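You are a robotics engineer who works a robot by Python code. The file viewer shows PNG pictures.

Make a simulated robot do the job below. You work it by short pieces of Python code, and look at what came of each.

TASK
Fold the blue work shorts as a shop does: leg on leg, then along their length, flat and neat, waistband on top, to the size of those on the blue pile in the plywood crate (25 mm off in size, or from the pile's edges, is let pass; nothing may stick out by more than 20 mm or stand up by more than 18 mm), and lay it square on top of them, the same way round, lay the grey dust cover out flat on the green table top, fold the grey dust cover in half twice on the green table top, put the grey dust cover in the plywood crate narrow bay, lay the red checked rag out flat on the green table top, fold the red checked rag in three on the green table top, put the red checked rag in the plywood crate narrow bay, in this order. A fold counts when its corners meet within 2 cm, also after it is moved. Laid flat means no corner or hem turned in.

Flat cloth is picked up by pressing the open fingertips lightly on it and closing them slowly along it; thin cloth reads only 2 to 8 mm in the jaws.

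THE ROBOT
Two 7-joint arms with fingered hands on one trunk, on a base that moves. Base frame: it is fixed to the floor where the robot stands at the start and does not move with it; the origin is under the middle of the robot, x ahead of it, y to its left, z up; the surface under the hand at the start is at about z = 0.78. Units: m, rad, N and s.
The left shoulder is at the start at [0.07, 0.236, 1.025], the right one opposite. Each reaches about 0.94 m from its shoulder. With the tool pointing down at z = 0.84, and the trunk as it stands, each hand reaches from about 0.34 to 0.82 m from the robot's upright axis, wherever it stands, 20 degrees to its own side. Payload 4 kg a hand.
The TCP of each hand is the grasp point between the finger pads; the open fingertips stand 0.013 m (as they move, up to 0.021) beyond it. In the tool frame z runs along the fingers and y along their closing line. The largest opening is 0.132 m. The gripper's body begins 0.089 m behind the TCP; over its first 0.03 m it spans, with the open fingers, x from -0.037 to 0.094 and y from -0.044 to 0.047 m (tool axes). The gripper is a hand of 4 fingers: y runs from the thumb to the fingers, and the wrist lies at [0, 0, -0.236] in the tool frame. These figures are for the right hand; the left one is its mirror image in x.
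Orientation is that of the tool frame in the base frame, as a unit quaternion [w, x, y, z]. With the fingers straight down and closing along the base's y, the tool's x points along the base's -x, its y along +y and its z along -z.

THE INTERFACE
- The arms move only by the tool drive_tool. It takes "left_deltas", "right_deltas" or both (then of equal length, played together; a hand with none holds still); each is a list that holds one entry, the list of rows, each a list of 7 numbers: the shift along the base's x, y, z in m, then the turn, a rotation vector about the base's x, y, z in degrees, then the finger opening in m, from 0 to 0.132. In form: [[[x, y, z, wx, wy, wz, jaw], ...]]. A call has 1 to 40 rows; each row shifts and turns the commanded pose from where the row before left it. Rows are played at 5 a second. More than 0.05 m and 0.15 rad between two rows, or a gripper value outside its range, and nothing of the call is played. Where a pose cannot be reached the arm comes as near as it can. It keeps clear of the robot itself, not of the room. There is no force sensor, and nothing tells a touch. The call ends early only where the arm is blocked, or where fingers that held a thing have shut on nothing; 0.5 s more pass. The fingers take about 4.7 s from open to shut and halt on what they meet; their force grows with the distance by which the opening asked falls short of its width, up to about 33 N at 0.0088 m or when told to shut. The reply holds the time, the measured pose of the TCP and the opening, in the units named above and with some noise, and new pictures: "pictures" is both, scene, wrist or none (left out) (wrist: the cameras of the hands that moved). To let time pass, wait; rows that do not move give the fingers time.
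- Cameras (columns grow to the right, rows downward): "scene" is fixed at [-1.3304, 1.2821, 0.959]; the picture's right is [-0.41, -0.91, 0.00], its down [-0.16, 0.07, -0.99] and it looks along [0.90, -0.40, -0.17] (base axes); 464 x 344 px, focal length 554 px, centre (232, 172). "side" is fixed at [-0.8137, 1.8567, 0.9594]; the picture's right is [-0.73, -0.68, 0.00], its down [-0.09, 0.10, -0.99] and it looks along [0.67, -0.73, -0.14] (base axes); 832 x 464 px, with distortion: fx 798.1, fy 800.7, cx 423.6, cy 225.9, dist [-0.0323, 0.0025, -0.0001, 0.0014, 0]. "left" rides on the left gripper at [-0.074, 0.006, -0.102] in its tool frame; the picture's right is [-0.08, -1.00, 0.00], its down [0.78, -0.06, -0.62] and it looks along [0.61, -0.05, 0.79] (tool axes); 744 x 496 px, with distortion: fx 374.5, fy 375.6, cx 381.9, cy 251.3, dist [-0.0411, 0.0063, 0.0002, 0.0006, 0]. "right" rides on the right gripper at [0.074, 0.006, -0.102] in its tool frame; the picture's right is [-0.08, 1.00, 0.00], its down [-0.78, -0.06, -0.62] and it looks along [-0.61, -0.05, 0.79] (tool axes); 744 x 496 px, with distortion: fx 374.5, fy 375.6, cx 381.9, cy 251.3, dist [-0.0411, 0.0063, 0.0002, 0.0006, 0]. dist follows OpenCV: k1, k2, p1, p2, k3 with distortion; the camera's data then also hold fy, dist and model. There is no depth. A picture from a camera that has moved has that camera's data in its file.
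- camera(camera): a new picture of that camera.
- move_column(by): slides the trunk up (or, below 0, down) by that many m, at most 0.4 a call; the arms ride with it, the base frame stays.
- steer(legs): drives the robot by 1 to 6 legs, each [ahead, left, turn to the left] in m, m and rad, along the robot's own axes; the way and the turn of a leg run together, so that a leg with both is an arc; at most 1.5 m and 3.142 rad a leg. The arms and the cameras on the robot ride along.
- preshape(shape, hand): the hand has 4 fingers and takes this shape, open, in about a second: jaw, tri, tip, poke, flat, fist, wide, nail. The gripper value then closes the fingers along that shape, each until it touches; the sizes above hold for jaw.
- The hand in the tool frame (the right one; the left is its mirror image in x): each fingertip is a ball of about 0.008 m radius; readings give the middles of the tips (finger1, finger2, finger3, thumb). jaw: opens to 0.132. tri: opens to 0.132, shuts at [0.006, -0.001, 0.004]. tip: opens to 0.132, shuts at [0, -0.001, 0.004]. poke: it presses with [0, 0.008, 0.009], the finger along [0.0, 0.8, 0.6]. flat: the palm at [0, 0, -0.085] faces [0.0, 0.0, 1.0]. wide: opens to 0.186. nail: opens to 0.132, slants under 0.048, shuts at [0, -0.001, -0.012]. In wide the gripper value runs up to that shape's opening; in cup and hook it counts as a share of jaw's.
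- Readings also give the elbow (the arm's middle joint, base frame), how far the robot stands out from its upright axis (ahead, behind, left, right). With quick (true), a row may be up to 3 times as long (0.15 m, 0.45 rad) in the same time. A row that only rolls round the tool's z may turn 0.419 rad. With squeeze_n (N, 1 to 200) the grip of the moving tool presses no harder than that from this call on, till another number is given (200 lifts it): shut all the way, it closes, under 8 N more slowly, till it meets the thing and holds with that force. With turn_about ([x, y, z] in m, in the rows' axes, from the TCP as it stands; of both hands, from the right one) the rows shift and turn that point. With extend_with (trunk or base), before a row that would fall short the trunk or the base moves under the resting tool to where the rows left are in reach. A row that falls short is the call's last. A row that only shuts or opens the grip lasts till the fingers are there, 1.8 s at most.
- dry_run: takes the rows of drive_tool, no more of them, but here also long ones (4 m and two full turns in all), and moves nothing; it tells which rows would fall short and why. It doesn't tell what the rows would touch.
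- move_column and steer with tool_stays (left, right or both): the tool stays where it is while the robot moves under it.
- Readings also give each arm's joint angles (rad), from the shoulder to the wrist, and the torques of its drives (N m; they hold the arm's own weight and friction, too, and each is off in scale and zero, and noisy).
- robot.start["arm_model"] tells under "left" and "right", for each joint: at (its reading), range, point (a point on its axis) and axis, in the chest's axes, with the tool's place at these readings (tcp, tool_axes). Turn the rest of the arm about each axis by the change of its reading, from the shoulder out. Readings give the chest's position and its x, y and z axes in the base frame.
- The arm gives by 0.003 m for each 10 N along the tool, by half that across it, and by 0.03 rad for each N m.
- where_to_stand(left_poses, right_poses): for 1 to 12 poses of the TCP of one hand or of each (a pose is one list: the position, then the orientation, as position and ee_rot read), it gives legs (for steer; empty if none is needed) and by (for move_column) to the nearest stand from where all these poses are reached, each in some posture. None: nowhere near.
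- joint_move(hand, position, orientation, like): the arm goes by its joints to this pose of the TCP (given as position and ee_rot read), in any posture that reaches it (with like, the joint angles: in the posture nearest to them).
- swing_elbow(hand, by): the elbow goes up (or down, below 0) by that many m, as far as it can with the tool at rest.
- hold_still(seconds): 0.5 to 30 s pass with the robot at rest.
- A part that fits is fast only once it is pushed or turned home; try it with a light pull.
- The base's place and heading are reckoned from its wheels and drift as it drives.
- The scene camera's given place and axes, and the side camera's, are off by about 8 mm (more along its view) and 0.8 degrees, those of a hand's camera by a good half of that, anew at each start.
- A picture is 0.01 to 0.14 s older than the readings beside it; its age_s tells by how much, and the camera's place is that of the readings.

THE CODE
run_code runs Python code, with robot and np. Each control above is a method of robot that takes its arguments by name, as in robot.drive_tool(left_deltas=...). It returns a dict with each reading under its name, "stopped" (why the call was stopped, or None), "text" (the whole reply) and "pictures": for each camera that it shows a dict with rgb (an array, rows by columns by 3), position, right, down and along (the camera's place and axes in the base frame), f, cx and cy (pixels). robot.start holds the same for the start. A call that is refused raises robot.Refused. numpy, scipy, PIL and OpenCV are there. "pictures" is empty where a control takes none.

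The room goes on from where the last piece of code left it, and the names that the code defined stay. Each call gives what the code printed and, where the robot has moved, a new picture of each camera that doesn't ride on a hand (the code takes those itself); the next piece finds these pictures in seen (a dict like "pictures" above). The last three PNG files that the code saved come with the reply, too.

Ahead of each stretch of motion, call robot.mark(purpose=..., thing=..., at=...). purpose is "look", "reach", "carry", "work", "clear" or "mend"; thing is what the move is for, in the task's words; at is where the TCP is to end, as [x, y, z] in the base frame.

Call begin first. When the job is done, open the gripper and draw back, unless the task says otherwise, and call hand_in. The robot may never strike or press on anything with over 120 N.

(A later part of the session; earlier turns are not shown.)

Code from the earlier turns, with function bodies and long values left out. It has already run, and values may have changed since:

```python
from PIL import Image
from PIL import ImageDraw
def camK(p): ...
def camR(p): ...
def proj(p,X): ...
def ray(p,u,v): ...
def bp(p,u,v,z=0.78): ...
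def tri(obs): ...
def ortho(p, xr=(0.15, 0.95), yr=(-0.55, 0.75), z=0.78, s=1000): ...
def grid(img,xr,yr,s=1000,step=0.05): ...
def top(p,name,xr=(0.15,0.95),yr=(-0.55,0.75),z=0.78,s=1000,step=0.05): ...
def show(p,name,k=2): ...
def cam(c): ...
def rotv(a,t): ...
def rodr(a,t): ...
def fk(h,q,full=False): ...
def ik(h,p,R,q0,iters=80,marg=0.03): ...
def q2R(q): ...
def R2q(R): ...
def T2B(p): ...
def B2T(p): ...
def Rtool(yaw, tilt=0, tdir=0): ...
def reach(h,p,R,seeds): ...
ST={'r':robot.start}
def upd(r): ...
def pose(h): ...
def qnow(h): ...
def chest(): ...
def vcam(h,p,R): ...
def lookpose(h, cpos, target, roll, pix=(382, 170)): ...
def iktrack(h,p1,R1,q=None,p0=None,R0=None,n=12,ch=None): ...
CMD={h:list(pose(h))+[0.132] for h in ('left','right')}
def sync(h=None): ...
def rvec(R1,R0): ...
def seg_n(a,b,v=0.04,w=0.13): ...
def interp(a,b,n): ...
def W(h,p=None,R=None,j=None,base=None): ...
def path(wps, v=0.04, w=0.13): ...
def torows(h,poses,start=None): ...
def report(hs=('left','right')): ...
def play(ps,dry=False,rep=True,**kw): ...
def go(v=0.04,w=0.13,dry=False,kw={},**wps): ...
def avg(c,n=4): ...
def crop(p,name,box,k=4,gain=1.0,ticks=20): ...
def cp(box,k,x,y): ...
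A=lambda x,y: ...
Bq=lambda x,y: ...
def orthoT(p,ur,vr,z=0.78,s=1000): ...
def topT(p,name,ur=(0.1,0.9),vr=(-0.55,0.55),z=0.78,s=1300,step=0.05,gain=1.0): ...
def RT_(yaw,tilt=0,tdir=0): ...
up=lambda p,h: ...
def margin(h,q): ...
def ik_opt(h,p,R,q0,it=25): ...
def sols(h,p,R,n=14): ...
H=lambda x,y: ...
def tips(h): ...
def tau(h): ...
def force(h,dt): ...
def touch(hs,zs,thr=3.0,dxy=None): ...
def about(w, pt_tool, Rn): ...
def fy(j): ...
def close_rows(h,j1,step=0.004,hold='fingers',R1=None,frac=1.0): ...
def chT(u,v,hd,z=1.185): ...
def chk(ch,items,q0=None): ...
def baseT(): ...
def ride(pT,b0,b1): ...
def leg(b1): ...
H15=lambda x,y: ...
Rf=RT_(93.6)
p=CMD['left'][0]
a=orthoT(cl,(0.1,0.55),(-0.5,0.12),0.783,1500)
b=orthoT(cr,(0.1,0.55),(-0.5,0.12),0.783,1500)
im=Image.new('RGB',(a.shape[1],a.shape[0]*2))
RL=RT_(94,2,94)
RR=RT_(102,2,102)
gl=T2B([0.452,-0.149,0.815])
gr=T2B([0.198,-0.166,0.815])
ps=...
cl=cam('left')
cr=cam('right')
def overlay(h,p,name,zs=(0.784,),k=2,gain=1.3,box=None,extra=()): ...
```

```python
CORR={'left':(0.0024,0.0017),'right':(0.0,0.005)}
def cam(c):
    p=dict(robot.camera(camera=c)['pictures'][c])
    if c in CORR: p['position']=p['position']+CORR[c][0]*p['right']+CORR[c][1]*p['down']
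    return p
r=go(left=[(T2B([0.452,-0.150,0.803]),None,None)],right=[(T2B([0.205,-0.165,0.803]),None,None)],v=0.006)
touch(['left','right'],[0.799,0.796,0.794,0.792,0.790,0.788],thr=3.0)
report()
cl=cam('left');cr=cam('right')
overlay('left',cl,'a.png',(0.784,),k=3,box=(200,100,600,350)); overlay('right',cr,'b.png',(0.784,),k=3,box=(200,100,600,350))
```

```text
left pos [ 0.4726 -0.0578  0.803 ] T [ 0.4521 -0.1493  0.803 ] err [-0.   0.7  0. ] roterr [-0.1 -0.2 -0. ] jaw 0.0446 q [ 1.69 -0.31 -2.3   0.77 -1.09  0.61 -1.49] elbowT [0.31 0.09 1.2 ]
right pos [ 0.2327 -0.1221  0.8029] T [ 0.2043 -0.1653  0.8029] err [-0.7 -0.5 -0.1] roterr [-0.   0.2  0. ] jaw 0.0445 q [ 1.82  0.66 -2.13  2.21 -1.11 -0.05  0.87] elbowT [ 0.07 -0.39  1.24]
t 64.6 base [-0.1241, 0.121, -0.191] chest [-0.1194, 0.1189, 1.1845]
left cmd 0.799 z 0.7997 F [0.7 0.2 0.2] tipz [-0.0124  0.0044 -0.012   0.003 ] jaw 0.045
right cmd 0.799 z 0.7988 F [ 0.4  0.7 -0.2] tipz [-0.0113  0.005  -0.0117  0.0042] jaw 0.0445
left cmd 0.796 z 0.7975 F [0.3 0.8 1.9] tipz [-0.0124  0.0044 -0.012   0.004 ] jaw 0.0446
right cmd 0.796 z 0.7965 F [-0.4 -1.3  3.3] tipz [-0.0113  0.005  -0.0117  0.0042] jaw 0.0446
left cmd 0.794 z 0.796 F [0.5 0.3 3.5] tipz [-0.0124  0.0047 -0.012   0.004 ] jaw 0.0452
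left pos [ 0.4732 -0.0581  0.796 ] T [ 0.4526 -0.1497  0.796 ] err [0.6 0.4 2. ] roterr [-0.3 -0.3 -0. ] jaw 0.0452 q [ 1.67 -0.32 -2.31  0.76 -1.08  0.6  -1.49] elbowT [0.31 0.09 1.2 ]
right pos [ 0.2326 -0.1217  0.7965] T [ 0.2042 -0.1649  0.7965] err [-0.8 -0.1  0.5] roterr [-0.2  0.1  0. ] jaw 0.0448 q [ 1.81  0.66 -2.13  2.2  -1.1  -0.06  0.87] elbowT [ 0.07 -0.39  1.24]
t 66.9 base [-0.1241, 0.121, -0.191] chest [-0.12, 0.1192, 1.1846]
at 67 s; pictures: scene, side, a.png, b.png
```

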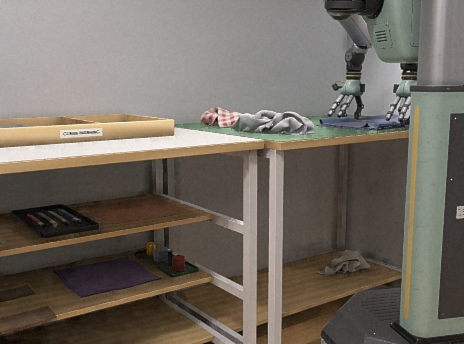

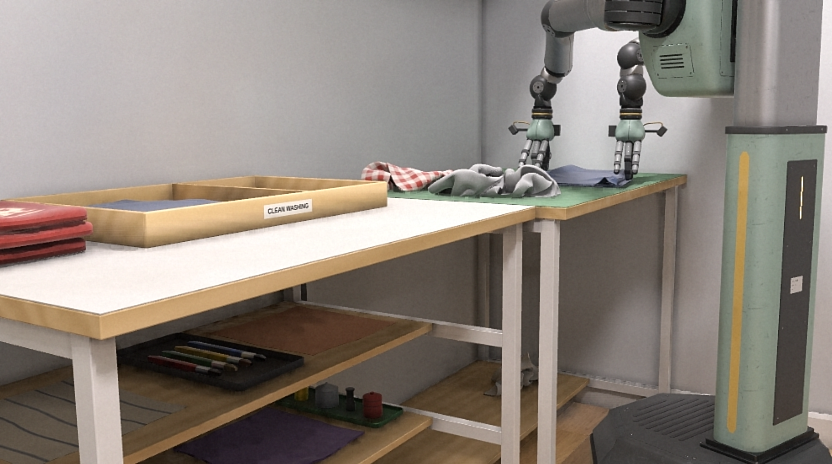

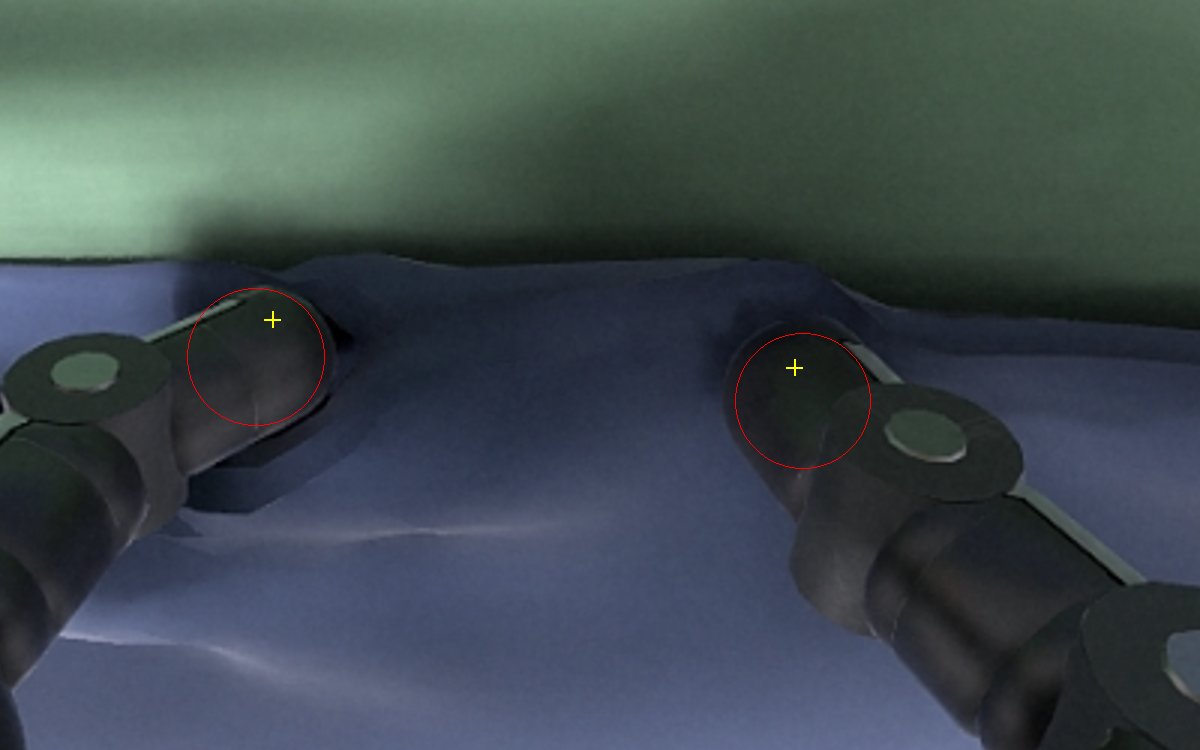

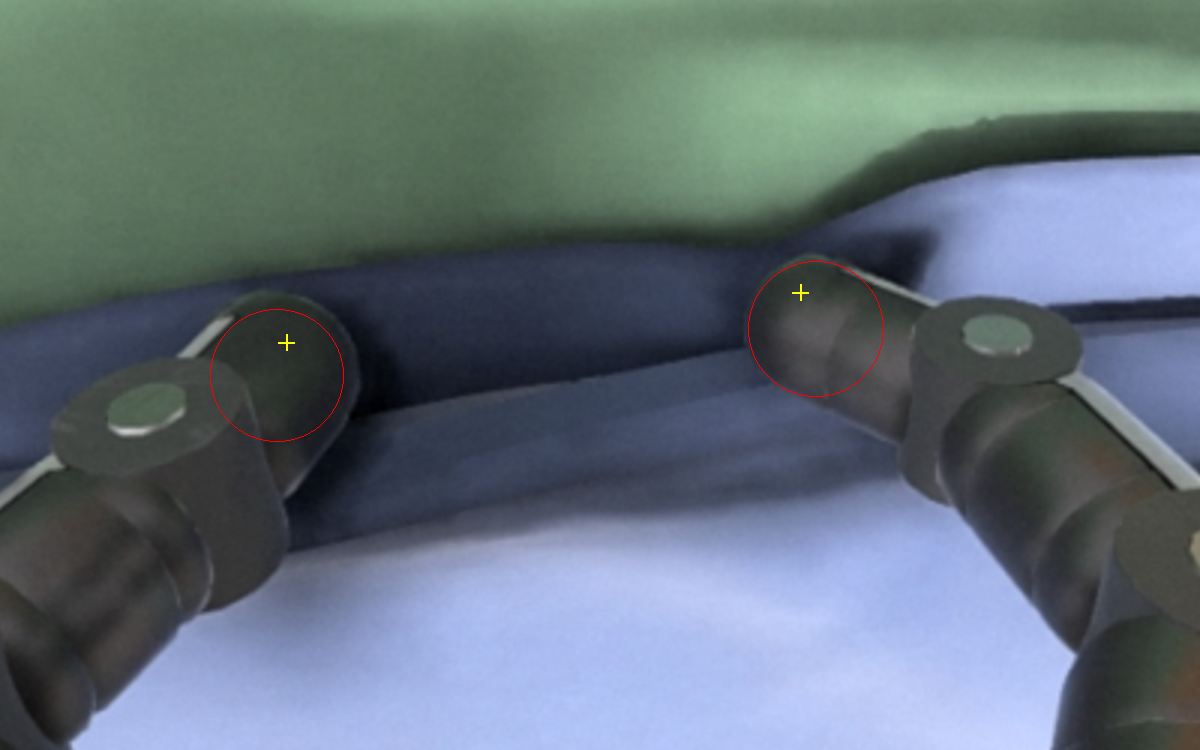

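```python
ps={}
for h,dz in (('left',-0.0005),('right',-0.0015)):
    p=up(CMD[h][0],dz)
    ps[h]=[(p,CMD[h][1],j) for j in (0.045,0.041,0.037,0.033,0.029,0.025,0.021,0.016,0.010,0.004,0,0)]
r=play(ps)
for h in ('left','right'): print(h,ST['r'][h+'_fingertips'])
cl=cam('left');cr=cam('right')
crop(cl,'a.png',(150,80,650,380),3,1.4); crop(cr,'b.png',(150,80,650,380),3,1.4); crop(avg('side',2),'c.png',(480,120,700,220),6,1.2)
```

```text
left pos [ 0.4725 -0.0583  0.7945] T [ 0.4519 -0.1498  0.7945] err [-0.1  0.2  1. ] roterr [-0.2 -0.2 -0. ] jaw 0.0117 q [ 1.67 -0.32 -2.31  0.76 -1.08  0.6  -1.49] elbowT [0.31 0.09 1.2 ]
right pos [ 0.2329 -0.1222  0.7944] T [ 0.2044 -0.1655  0.7944] err [-0.5 -0.6 -0.1] roterr [-0.   0.2  0. ] jaw 0.0074 q [ 1.8   0.66 -2.14  2.19 -1.1  -0.07  0.86] elbowT [ 0.07 -0.39  1.23]
t 70.8 base [-0.1241, 0.121, -0.191] chest [-0.1196, 0.1188, 1.1845]
left [[-0.0234, 0.0802, 0.003], [0.0001, 0.0053, 0.0013], [0.0233, 0.0792, 0.0032], [0.0007, -0.0119, 0.0021]]
right [[0.0238, 0.0825, 0.0013], [0.0008, 0.0038, 0.0005], [-0.0237, 0.0847, 0.0014], [0.0007, -0.0086, 0.0017]]
at 71 s; pictures: scene, side, a.png, b.png, c.png
```

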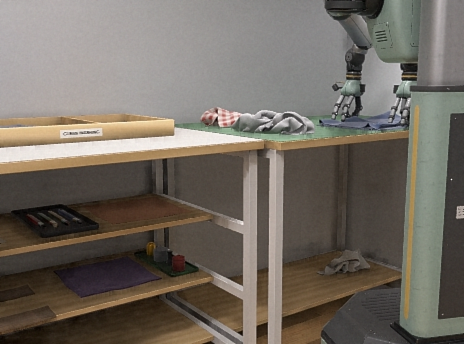

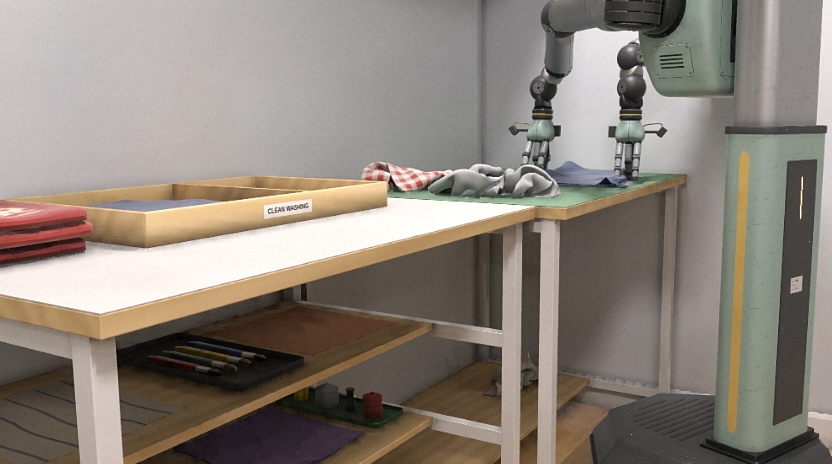

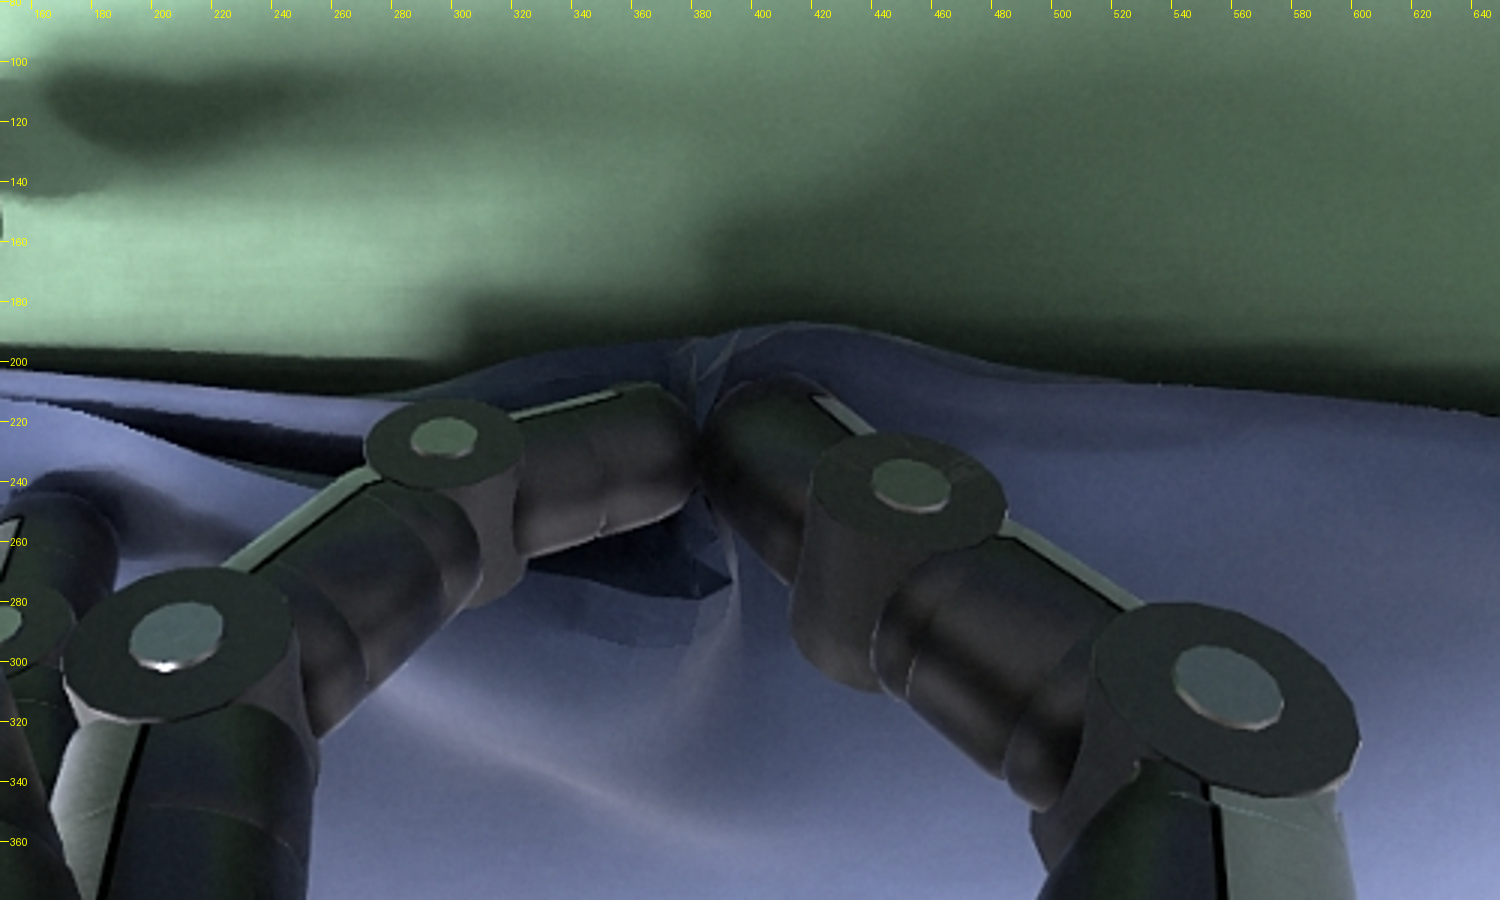

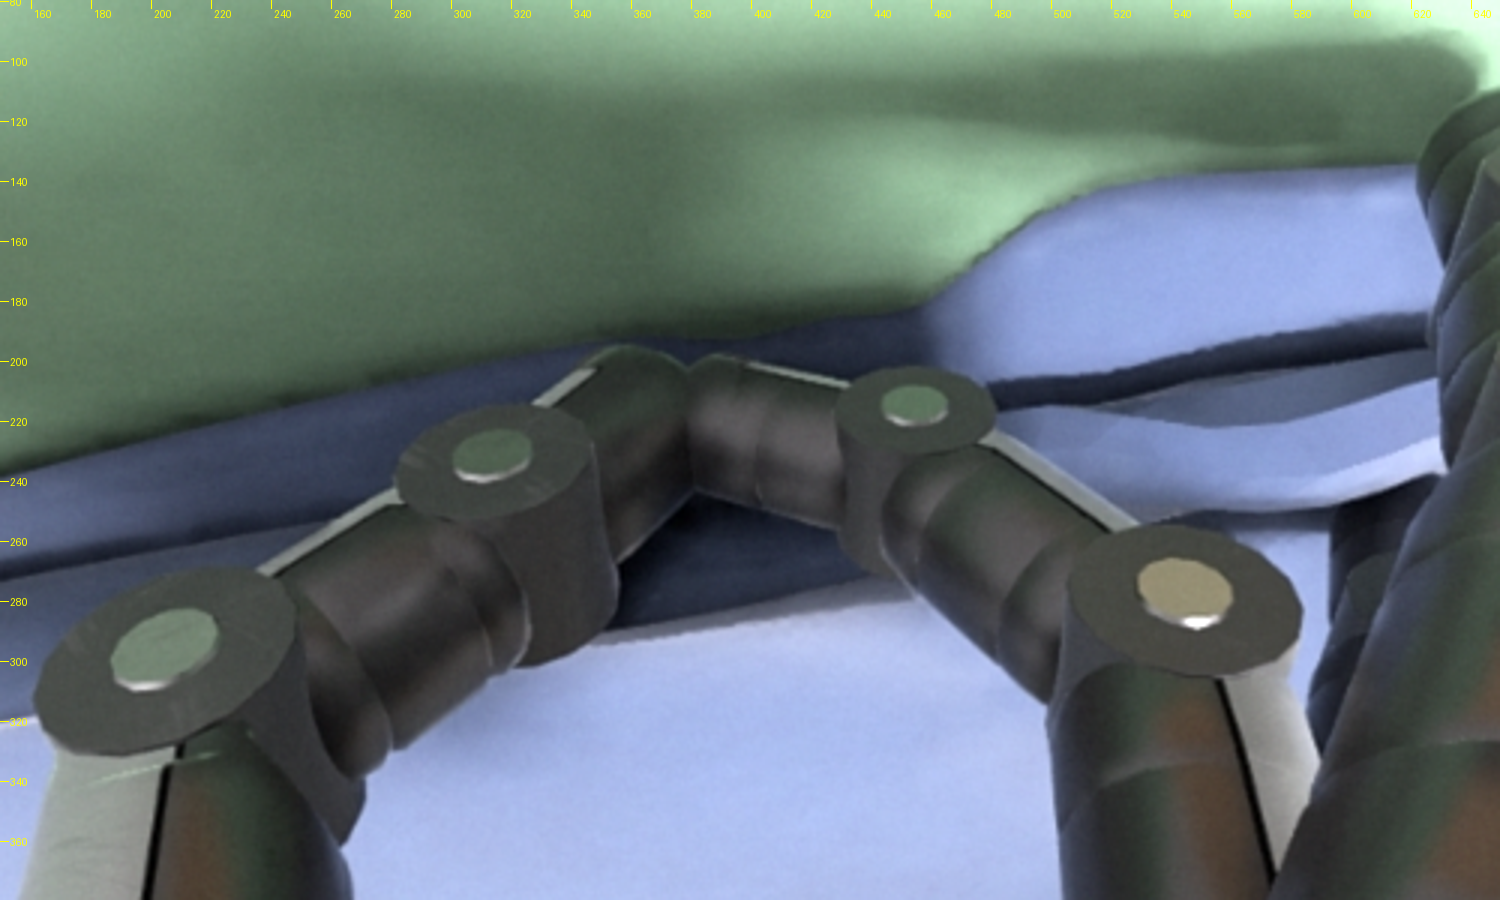

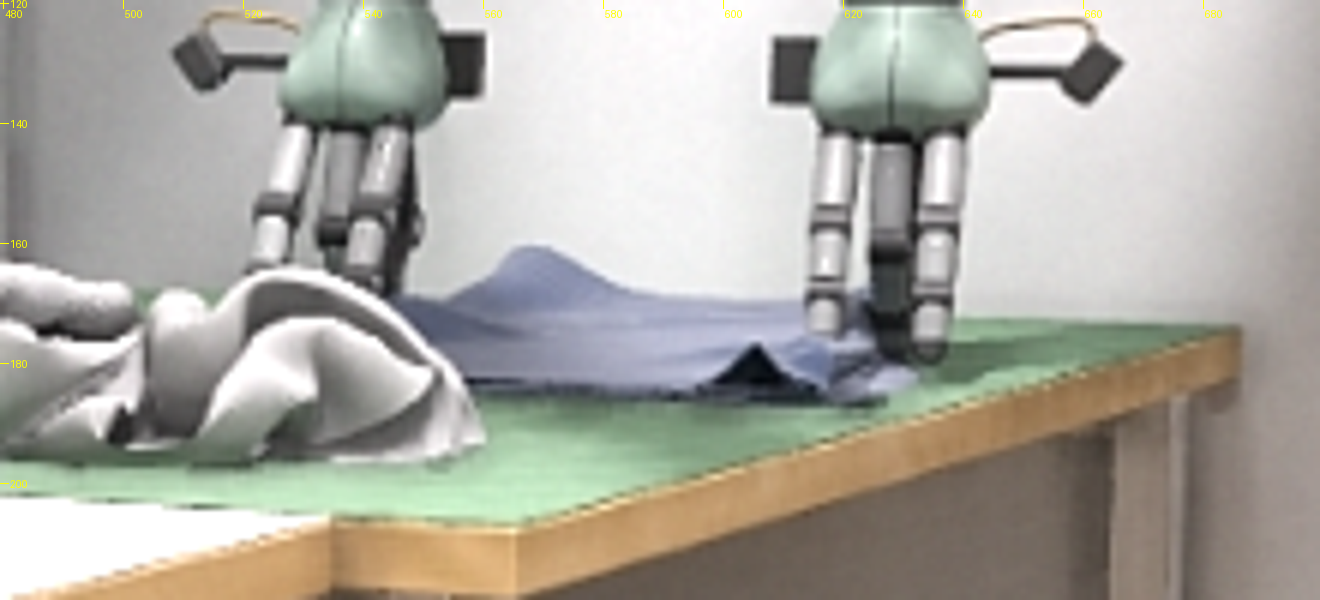

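```python
robot.mark(purpose='mend',thing='blue work shorts, outer seam of the lower leg',at=CMD['right'][0].tolist())
p=CMD['right'][0]
pn=T2B([0.2055,-0.166,0.801])
r=play({'right':[(up(p,0.005),RR,0.0),(pn,RR,0.025),(pn,RR,0.05),(pn,RR,0.05)]})
touch(['right'],[0.796,0.793,0.791,0.789,0.787],thr=8.0)
report(['right'])
cr=cam('right'); crop(cr,'b.png',(150,80,650,380),3,1.4)
```

```text
right pos [ 0.2329 -0.1226  0.8008] T [ 0.2044 -0.1659  0.8008] err [-1.1 -0.1 -0.2] roterr [-0.   0.2  0. ] jaw 0.0502 q [ 1.81  0.66 -2.13  2.2  -1.11 -0.05  0.87] elbowT [ 0.07 -0.39  1.24]
t 72.6 base [-0.1241, 0.121, -0.191] chest [-0.1197, 0.1189, 1.1845]
right cmd 0.796 z 0.7962 F [0.4 1.  0.2] tipz [-0.0123  0.0057 -0.0116  0.0041] jaw 0.0502
right cmd 0.793 z 0.7957 F [-0.8 -0.8  6.7] tipz [-0.0123  0.0057 -0.0116  0.0029] jaw 0.0506
right cmd 0.791 z 0.7952 F [-1.2 -1.   8. ] tipz [-0.0123  0.0057 -0.0116  0.0029] jaw 0.0508
right cmd 0.789 z 0.7951 F [-1.6 -1.7 11.9] tipz [-0.0123  0.0052 -0.0116  0.0029] jaw 0.0502
right pos [ 0.2332 -0.1233  0.7951] T [ 0.2045 -0.1666  0.7951] err [-0.8 -0.8  6.1] roterr [-0.9 -0.2 -0.1] jaw 0.0502 q [ 1.8   0.65 -2.13  2.19 -1.11 -0.08  0.87] elbowT [ 0.07 -0.39  1.24]
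t 74.9 base [-0.1241, 0.121, -0.191] chest [-0.1214, 0.1193, 1.1848]
at 75 s; pictures: scene, side, b.png
```

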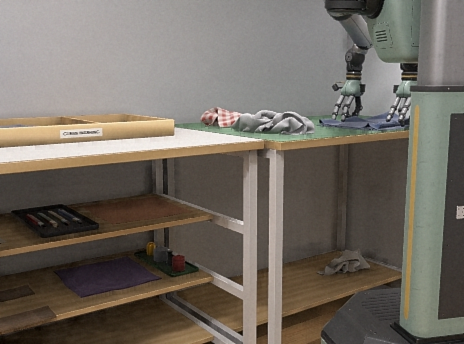

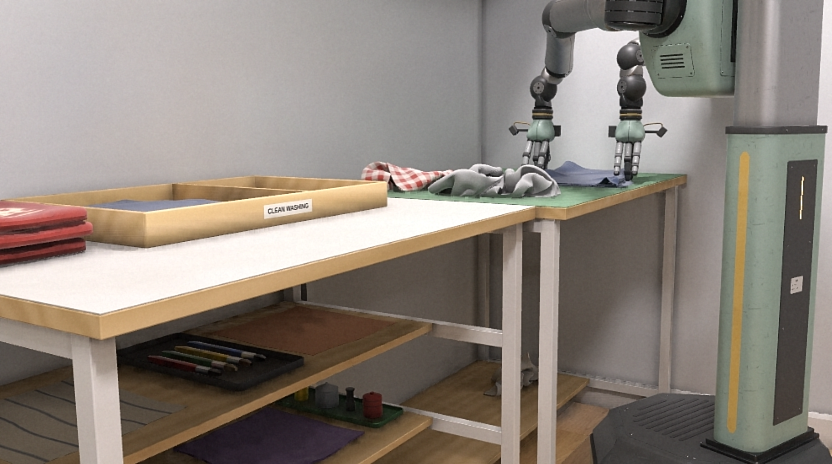

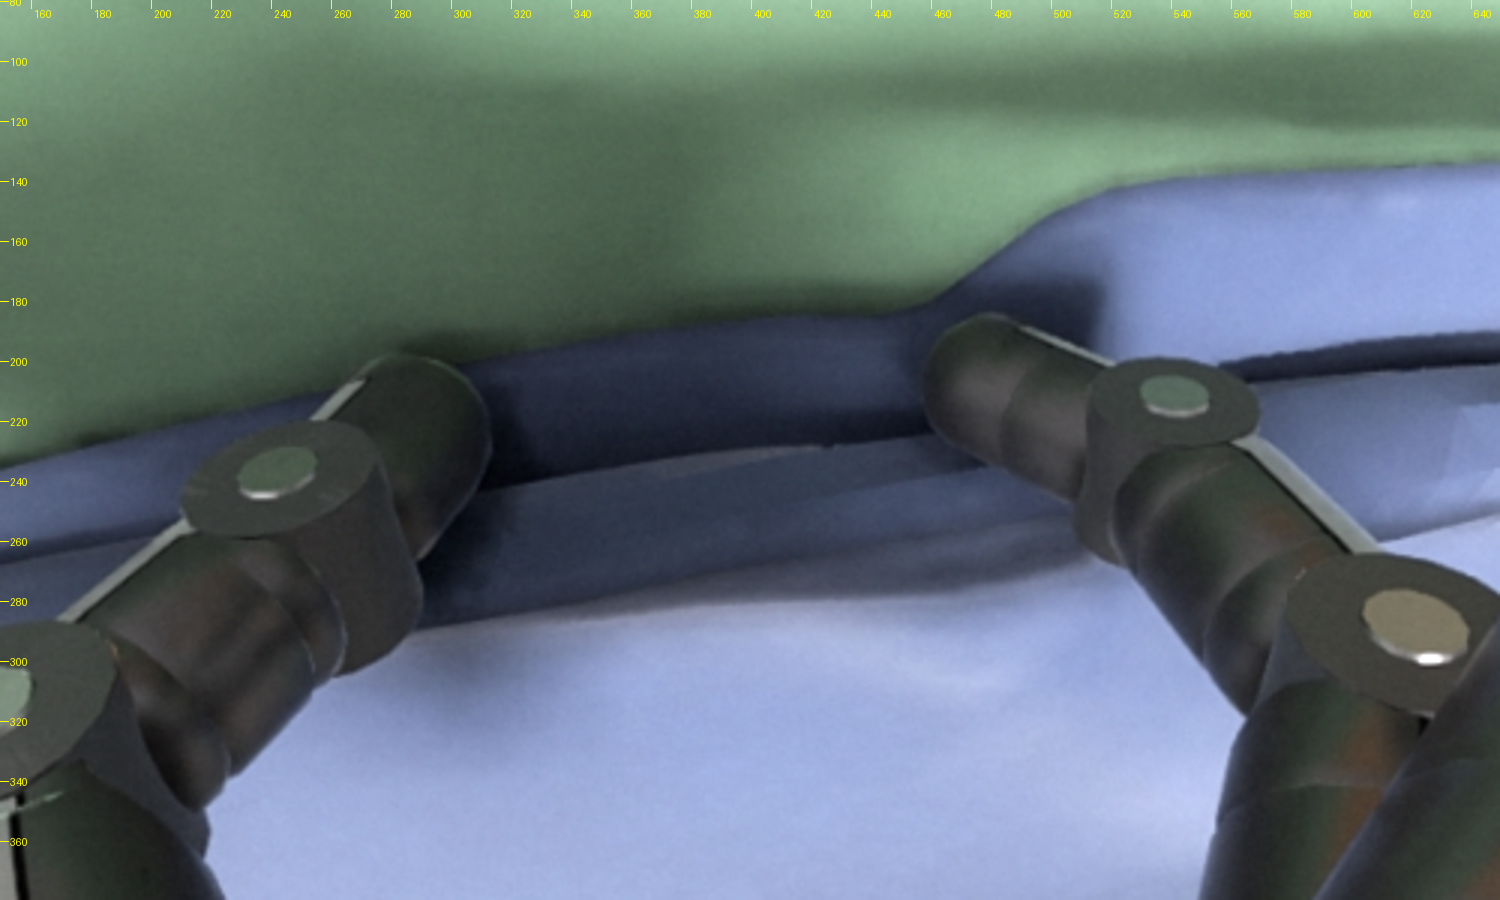

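```python
p=CMD['right'][0]
r=play({'right':[(p,RR,j) for j in (0.046,0.042,0.038,0.034,0.030)]})
print(ST['r']['right_fingertips'],tau('right'))
cr=cam('right'); crop(cr,'b.png',(150,80,650,380),3,1.4)
```

```text
right pos [ 0.2359 -0.1264  0.7937] T [ 0.2066 -0.1702  0.7937] err [ 1.9 -3.9  4.7] roterr [-0.9 -0.4 -0.2] jaw 0.0232 q [ 1.8   0.65 -2.13  2.19 -1.11 -0.08  0.86] elbowT [ 0.07 -0.39  1.24]
t 77.2 base [-0.124, 0.1209, -0.191] chest [-0.1205, 0.1182, 1.1845]
[[0.0232, 0.0897, -0.0016], [0.0005, 0.0047, -0.0001], [-0.0228, 0.093, -0.0037], [0.0001, -0.0218, 0.0017]] [ 9.13 -3.    5.7   2.75  2.33  1.43 -0.02]
at 77 s; pictures: scene, side, b.png
```

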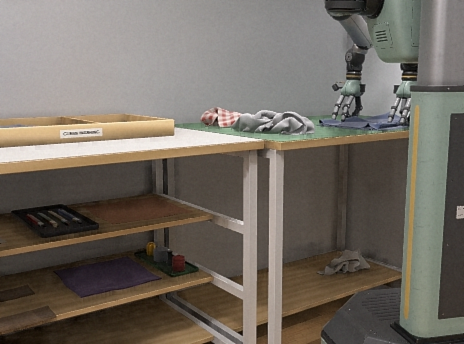

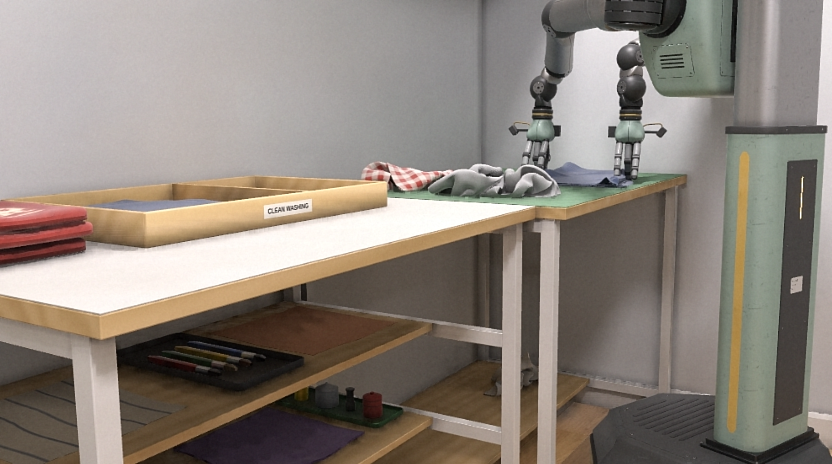

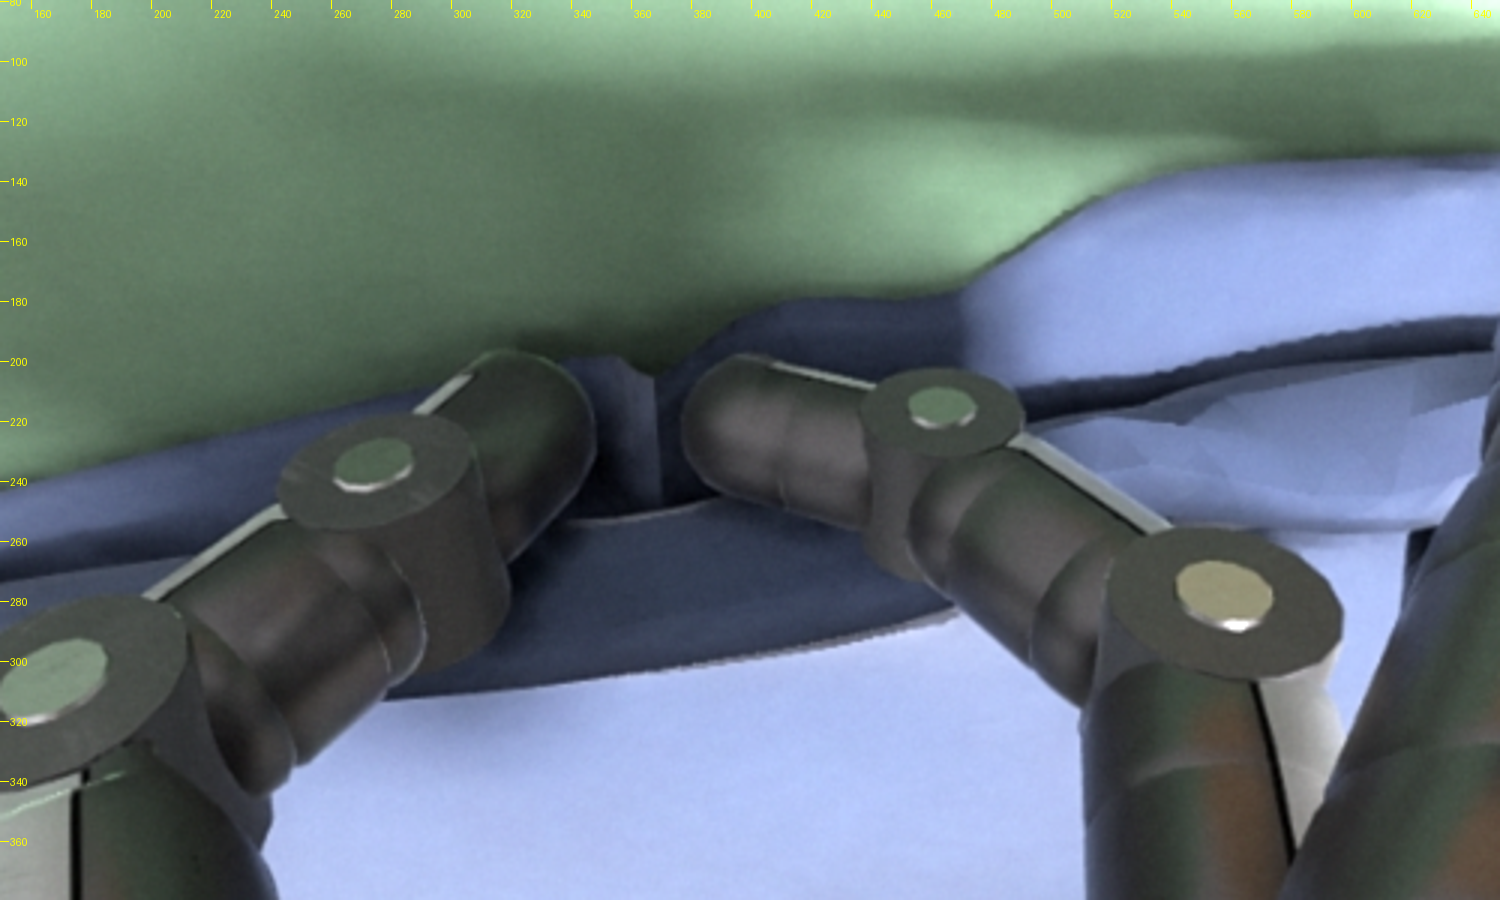

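```python
p=CMD['right'][0]
r=play({'right':[(p+T2B([0,0.001*k,0]),RR,j) for k,j in enumerate((0.025,0.02,0.015,0.008,0.0,0.0))]})
print(ST['r']['right_fingertips'],tau('right'))
cr=cam('right'); crop(cr,'b.png',(150,80,650,380),3,1.4)
```

```text
right pos [ 0.2348 -0.1208  0.7934] T [ 0.2066 -0.1645  0.7934] err [ 1.7 -3.2  4.4] roterr [-0.8 -0.2 -0.2] jaw 0.016 q [ 1.79  0.64 -2.13  2.19 -1.11 -0.08  0.88] elbowT [ 0.08 -0.38  1.23]
t 79.2 base [-0.1241, 0.121, -0.191] chest [-0.1204, 0.1183, 1.1845]
[[0.0228, 0.0826, 0.0029], [0.0001, -0.0038, -0.0036], [-0.0228, 0.0803, 0.002], [-0.0006, -0.018, 0.0011]] [ 9.34 -2.53  6.48  2.34  2.42  1.21 -0.1 ]
at 79 s; pictures: scene, side, b.png
```

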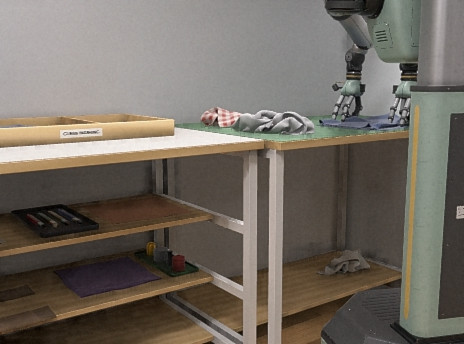

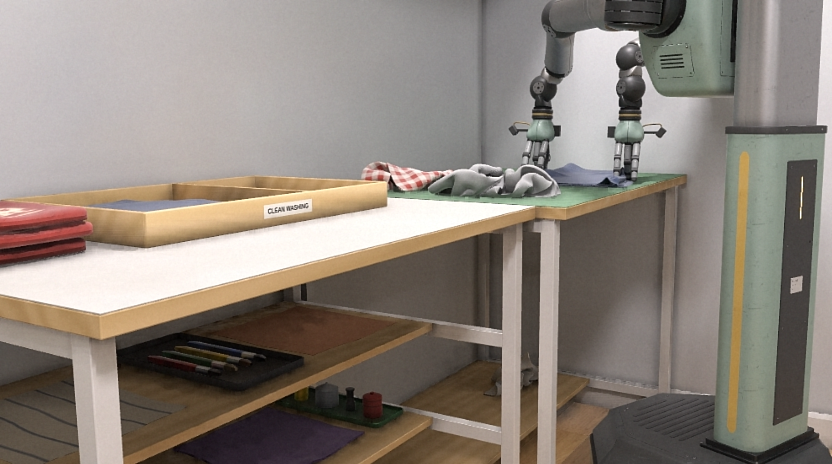

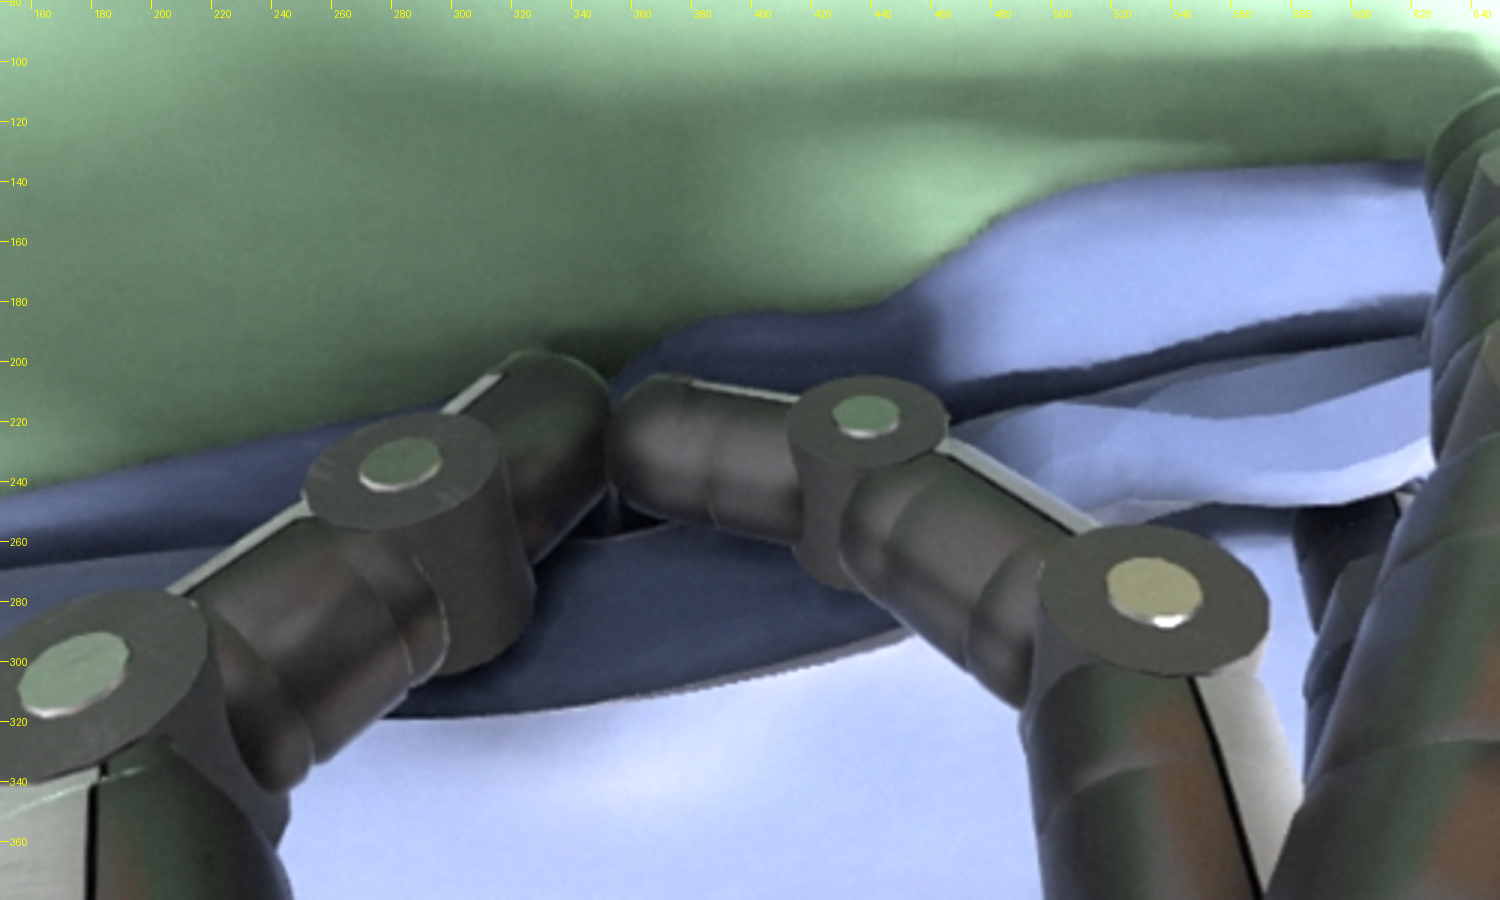

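```python
robot.mark(purpose='work',thing='blue work shorts, fold along their length',at=T2B([0.45,-0.15,1.12]).tolist())
r=go(left=[(T2B([0.452,-0.150,0.82]),None,0)],right=[(T2B([0.205,-0.163,0.82]),None,0)],v=0.006)
for h in ('left','right'): print(h,ST['r'][h+'_fingertips'])
cl=cam('left');cr=cam('right')
crop(cl,'a.png',(150,80,650,380),3,1.4); crop(cr,'b.png',(150,80,650,380),3,1.4); crop(avg('side',2),'c.png',(480,120,700,220),6,1.2)
```

```text
left pos [ 0.4728 -0.0583  0.8203] T [ 0.4522 -0.1498  0.8203] err [0.2 0.2 0.3] roterr [-0.1 -0.2 -0.1] jaw 0.0115 q [ 1.72 -0.3  -2.29  0.8  -1.11  0.62 -1.49] elbowT [0.31 0.09 1.21]
right pos [ 0.2325 -0.12    0.8208] T [ 0.2045 -0.1632  0.8208] err [-0.5 -0.3  0.8] roterr [-0.   0.1  0. ] jaw 0.0126 q [ 1.86  0.67 -2.11  2.23 -1.13 -0.01  0.9 ] elbowT [ 0.07 -0.39  1.25]
t 81.0 base [-0.1241, 0.121, -0.191] chest [-0.1194, 0.1187, 1.1843]
left [[-0.0232, 0.0774, 0.0044], [0.0001, 0.0053, 0.0013], [0.0229, 0.0781, 0.0029], [0.0007, -0.0119, 0.0021]]
right [[0.023, 0.078, 0.0034], [0.0005, -0.0018, -0.0018], [-0.0226, 0.0786, 0.0024], [-0.0004, -0.0165, 0.0023]]
at 81 s; pictures: scene, side, a.png, b.png, c.png
```

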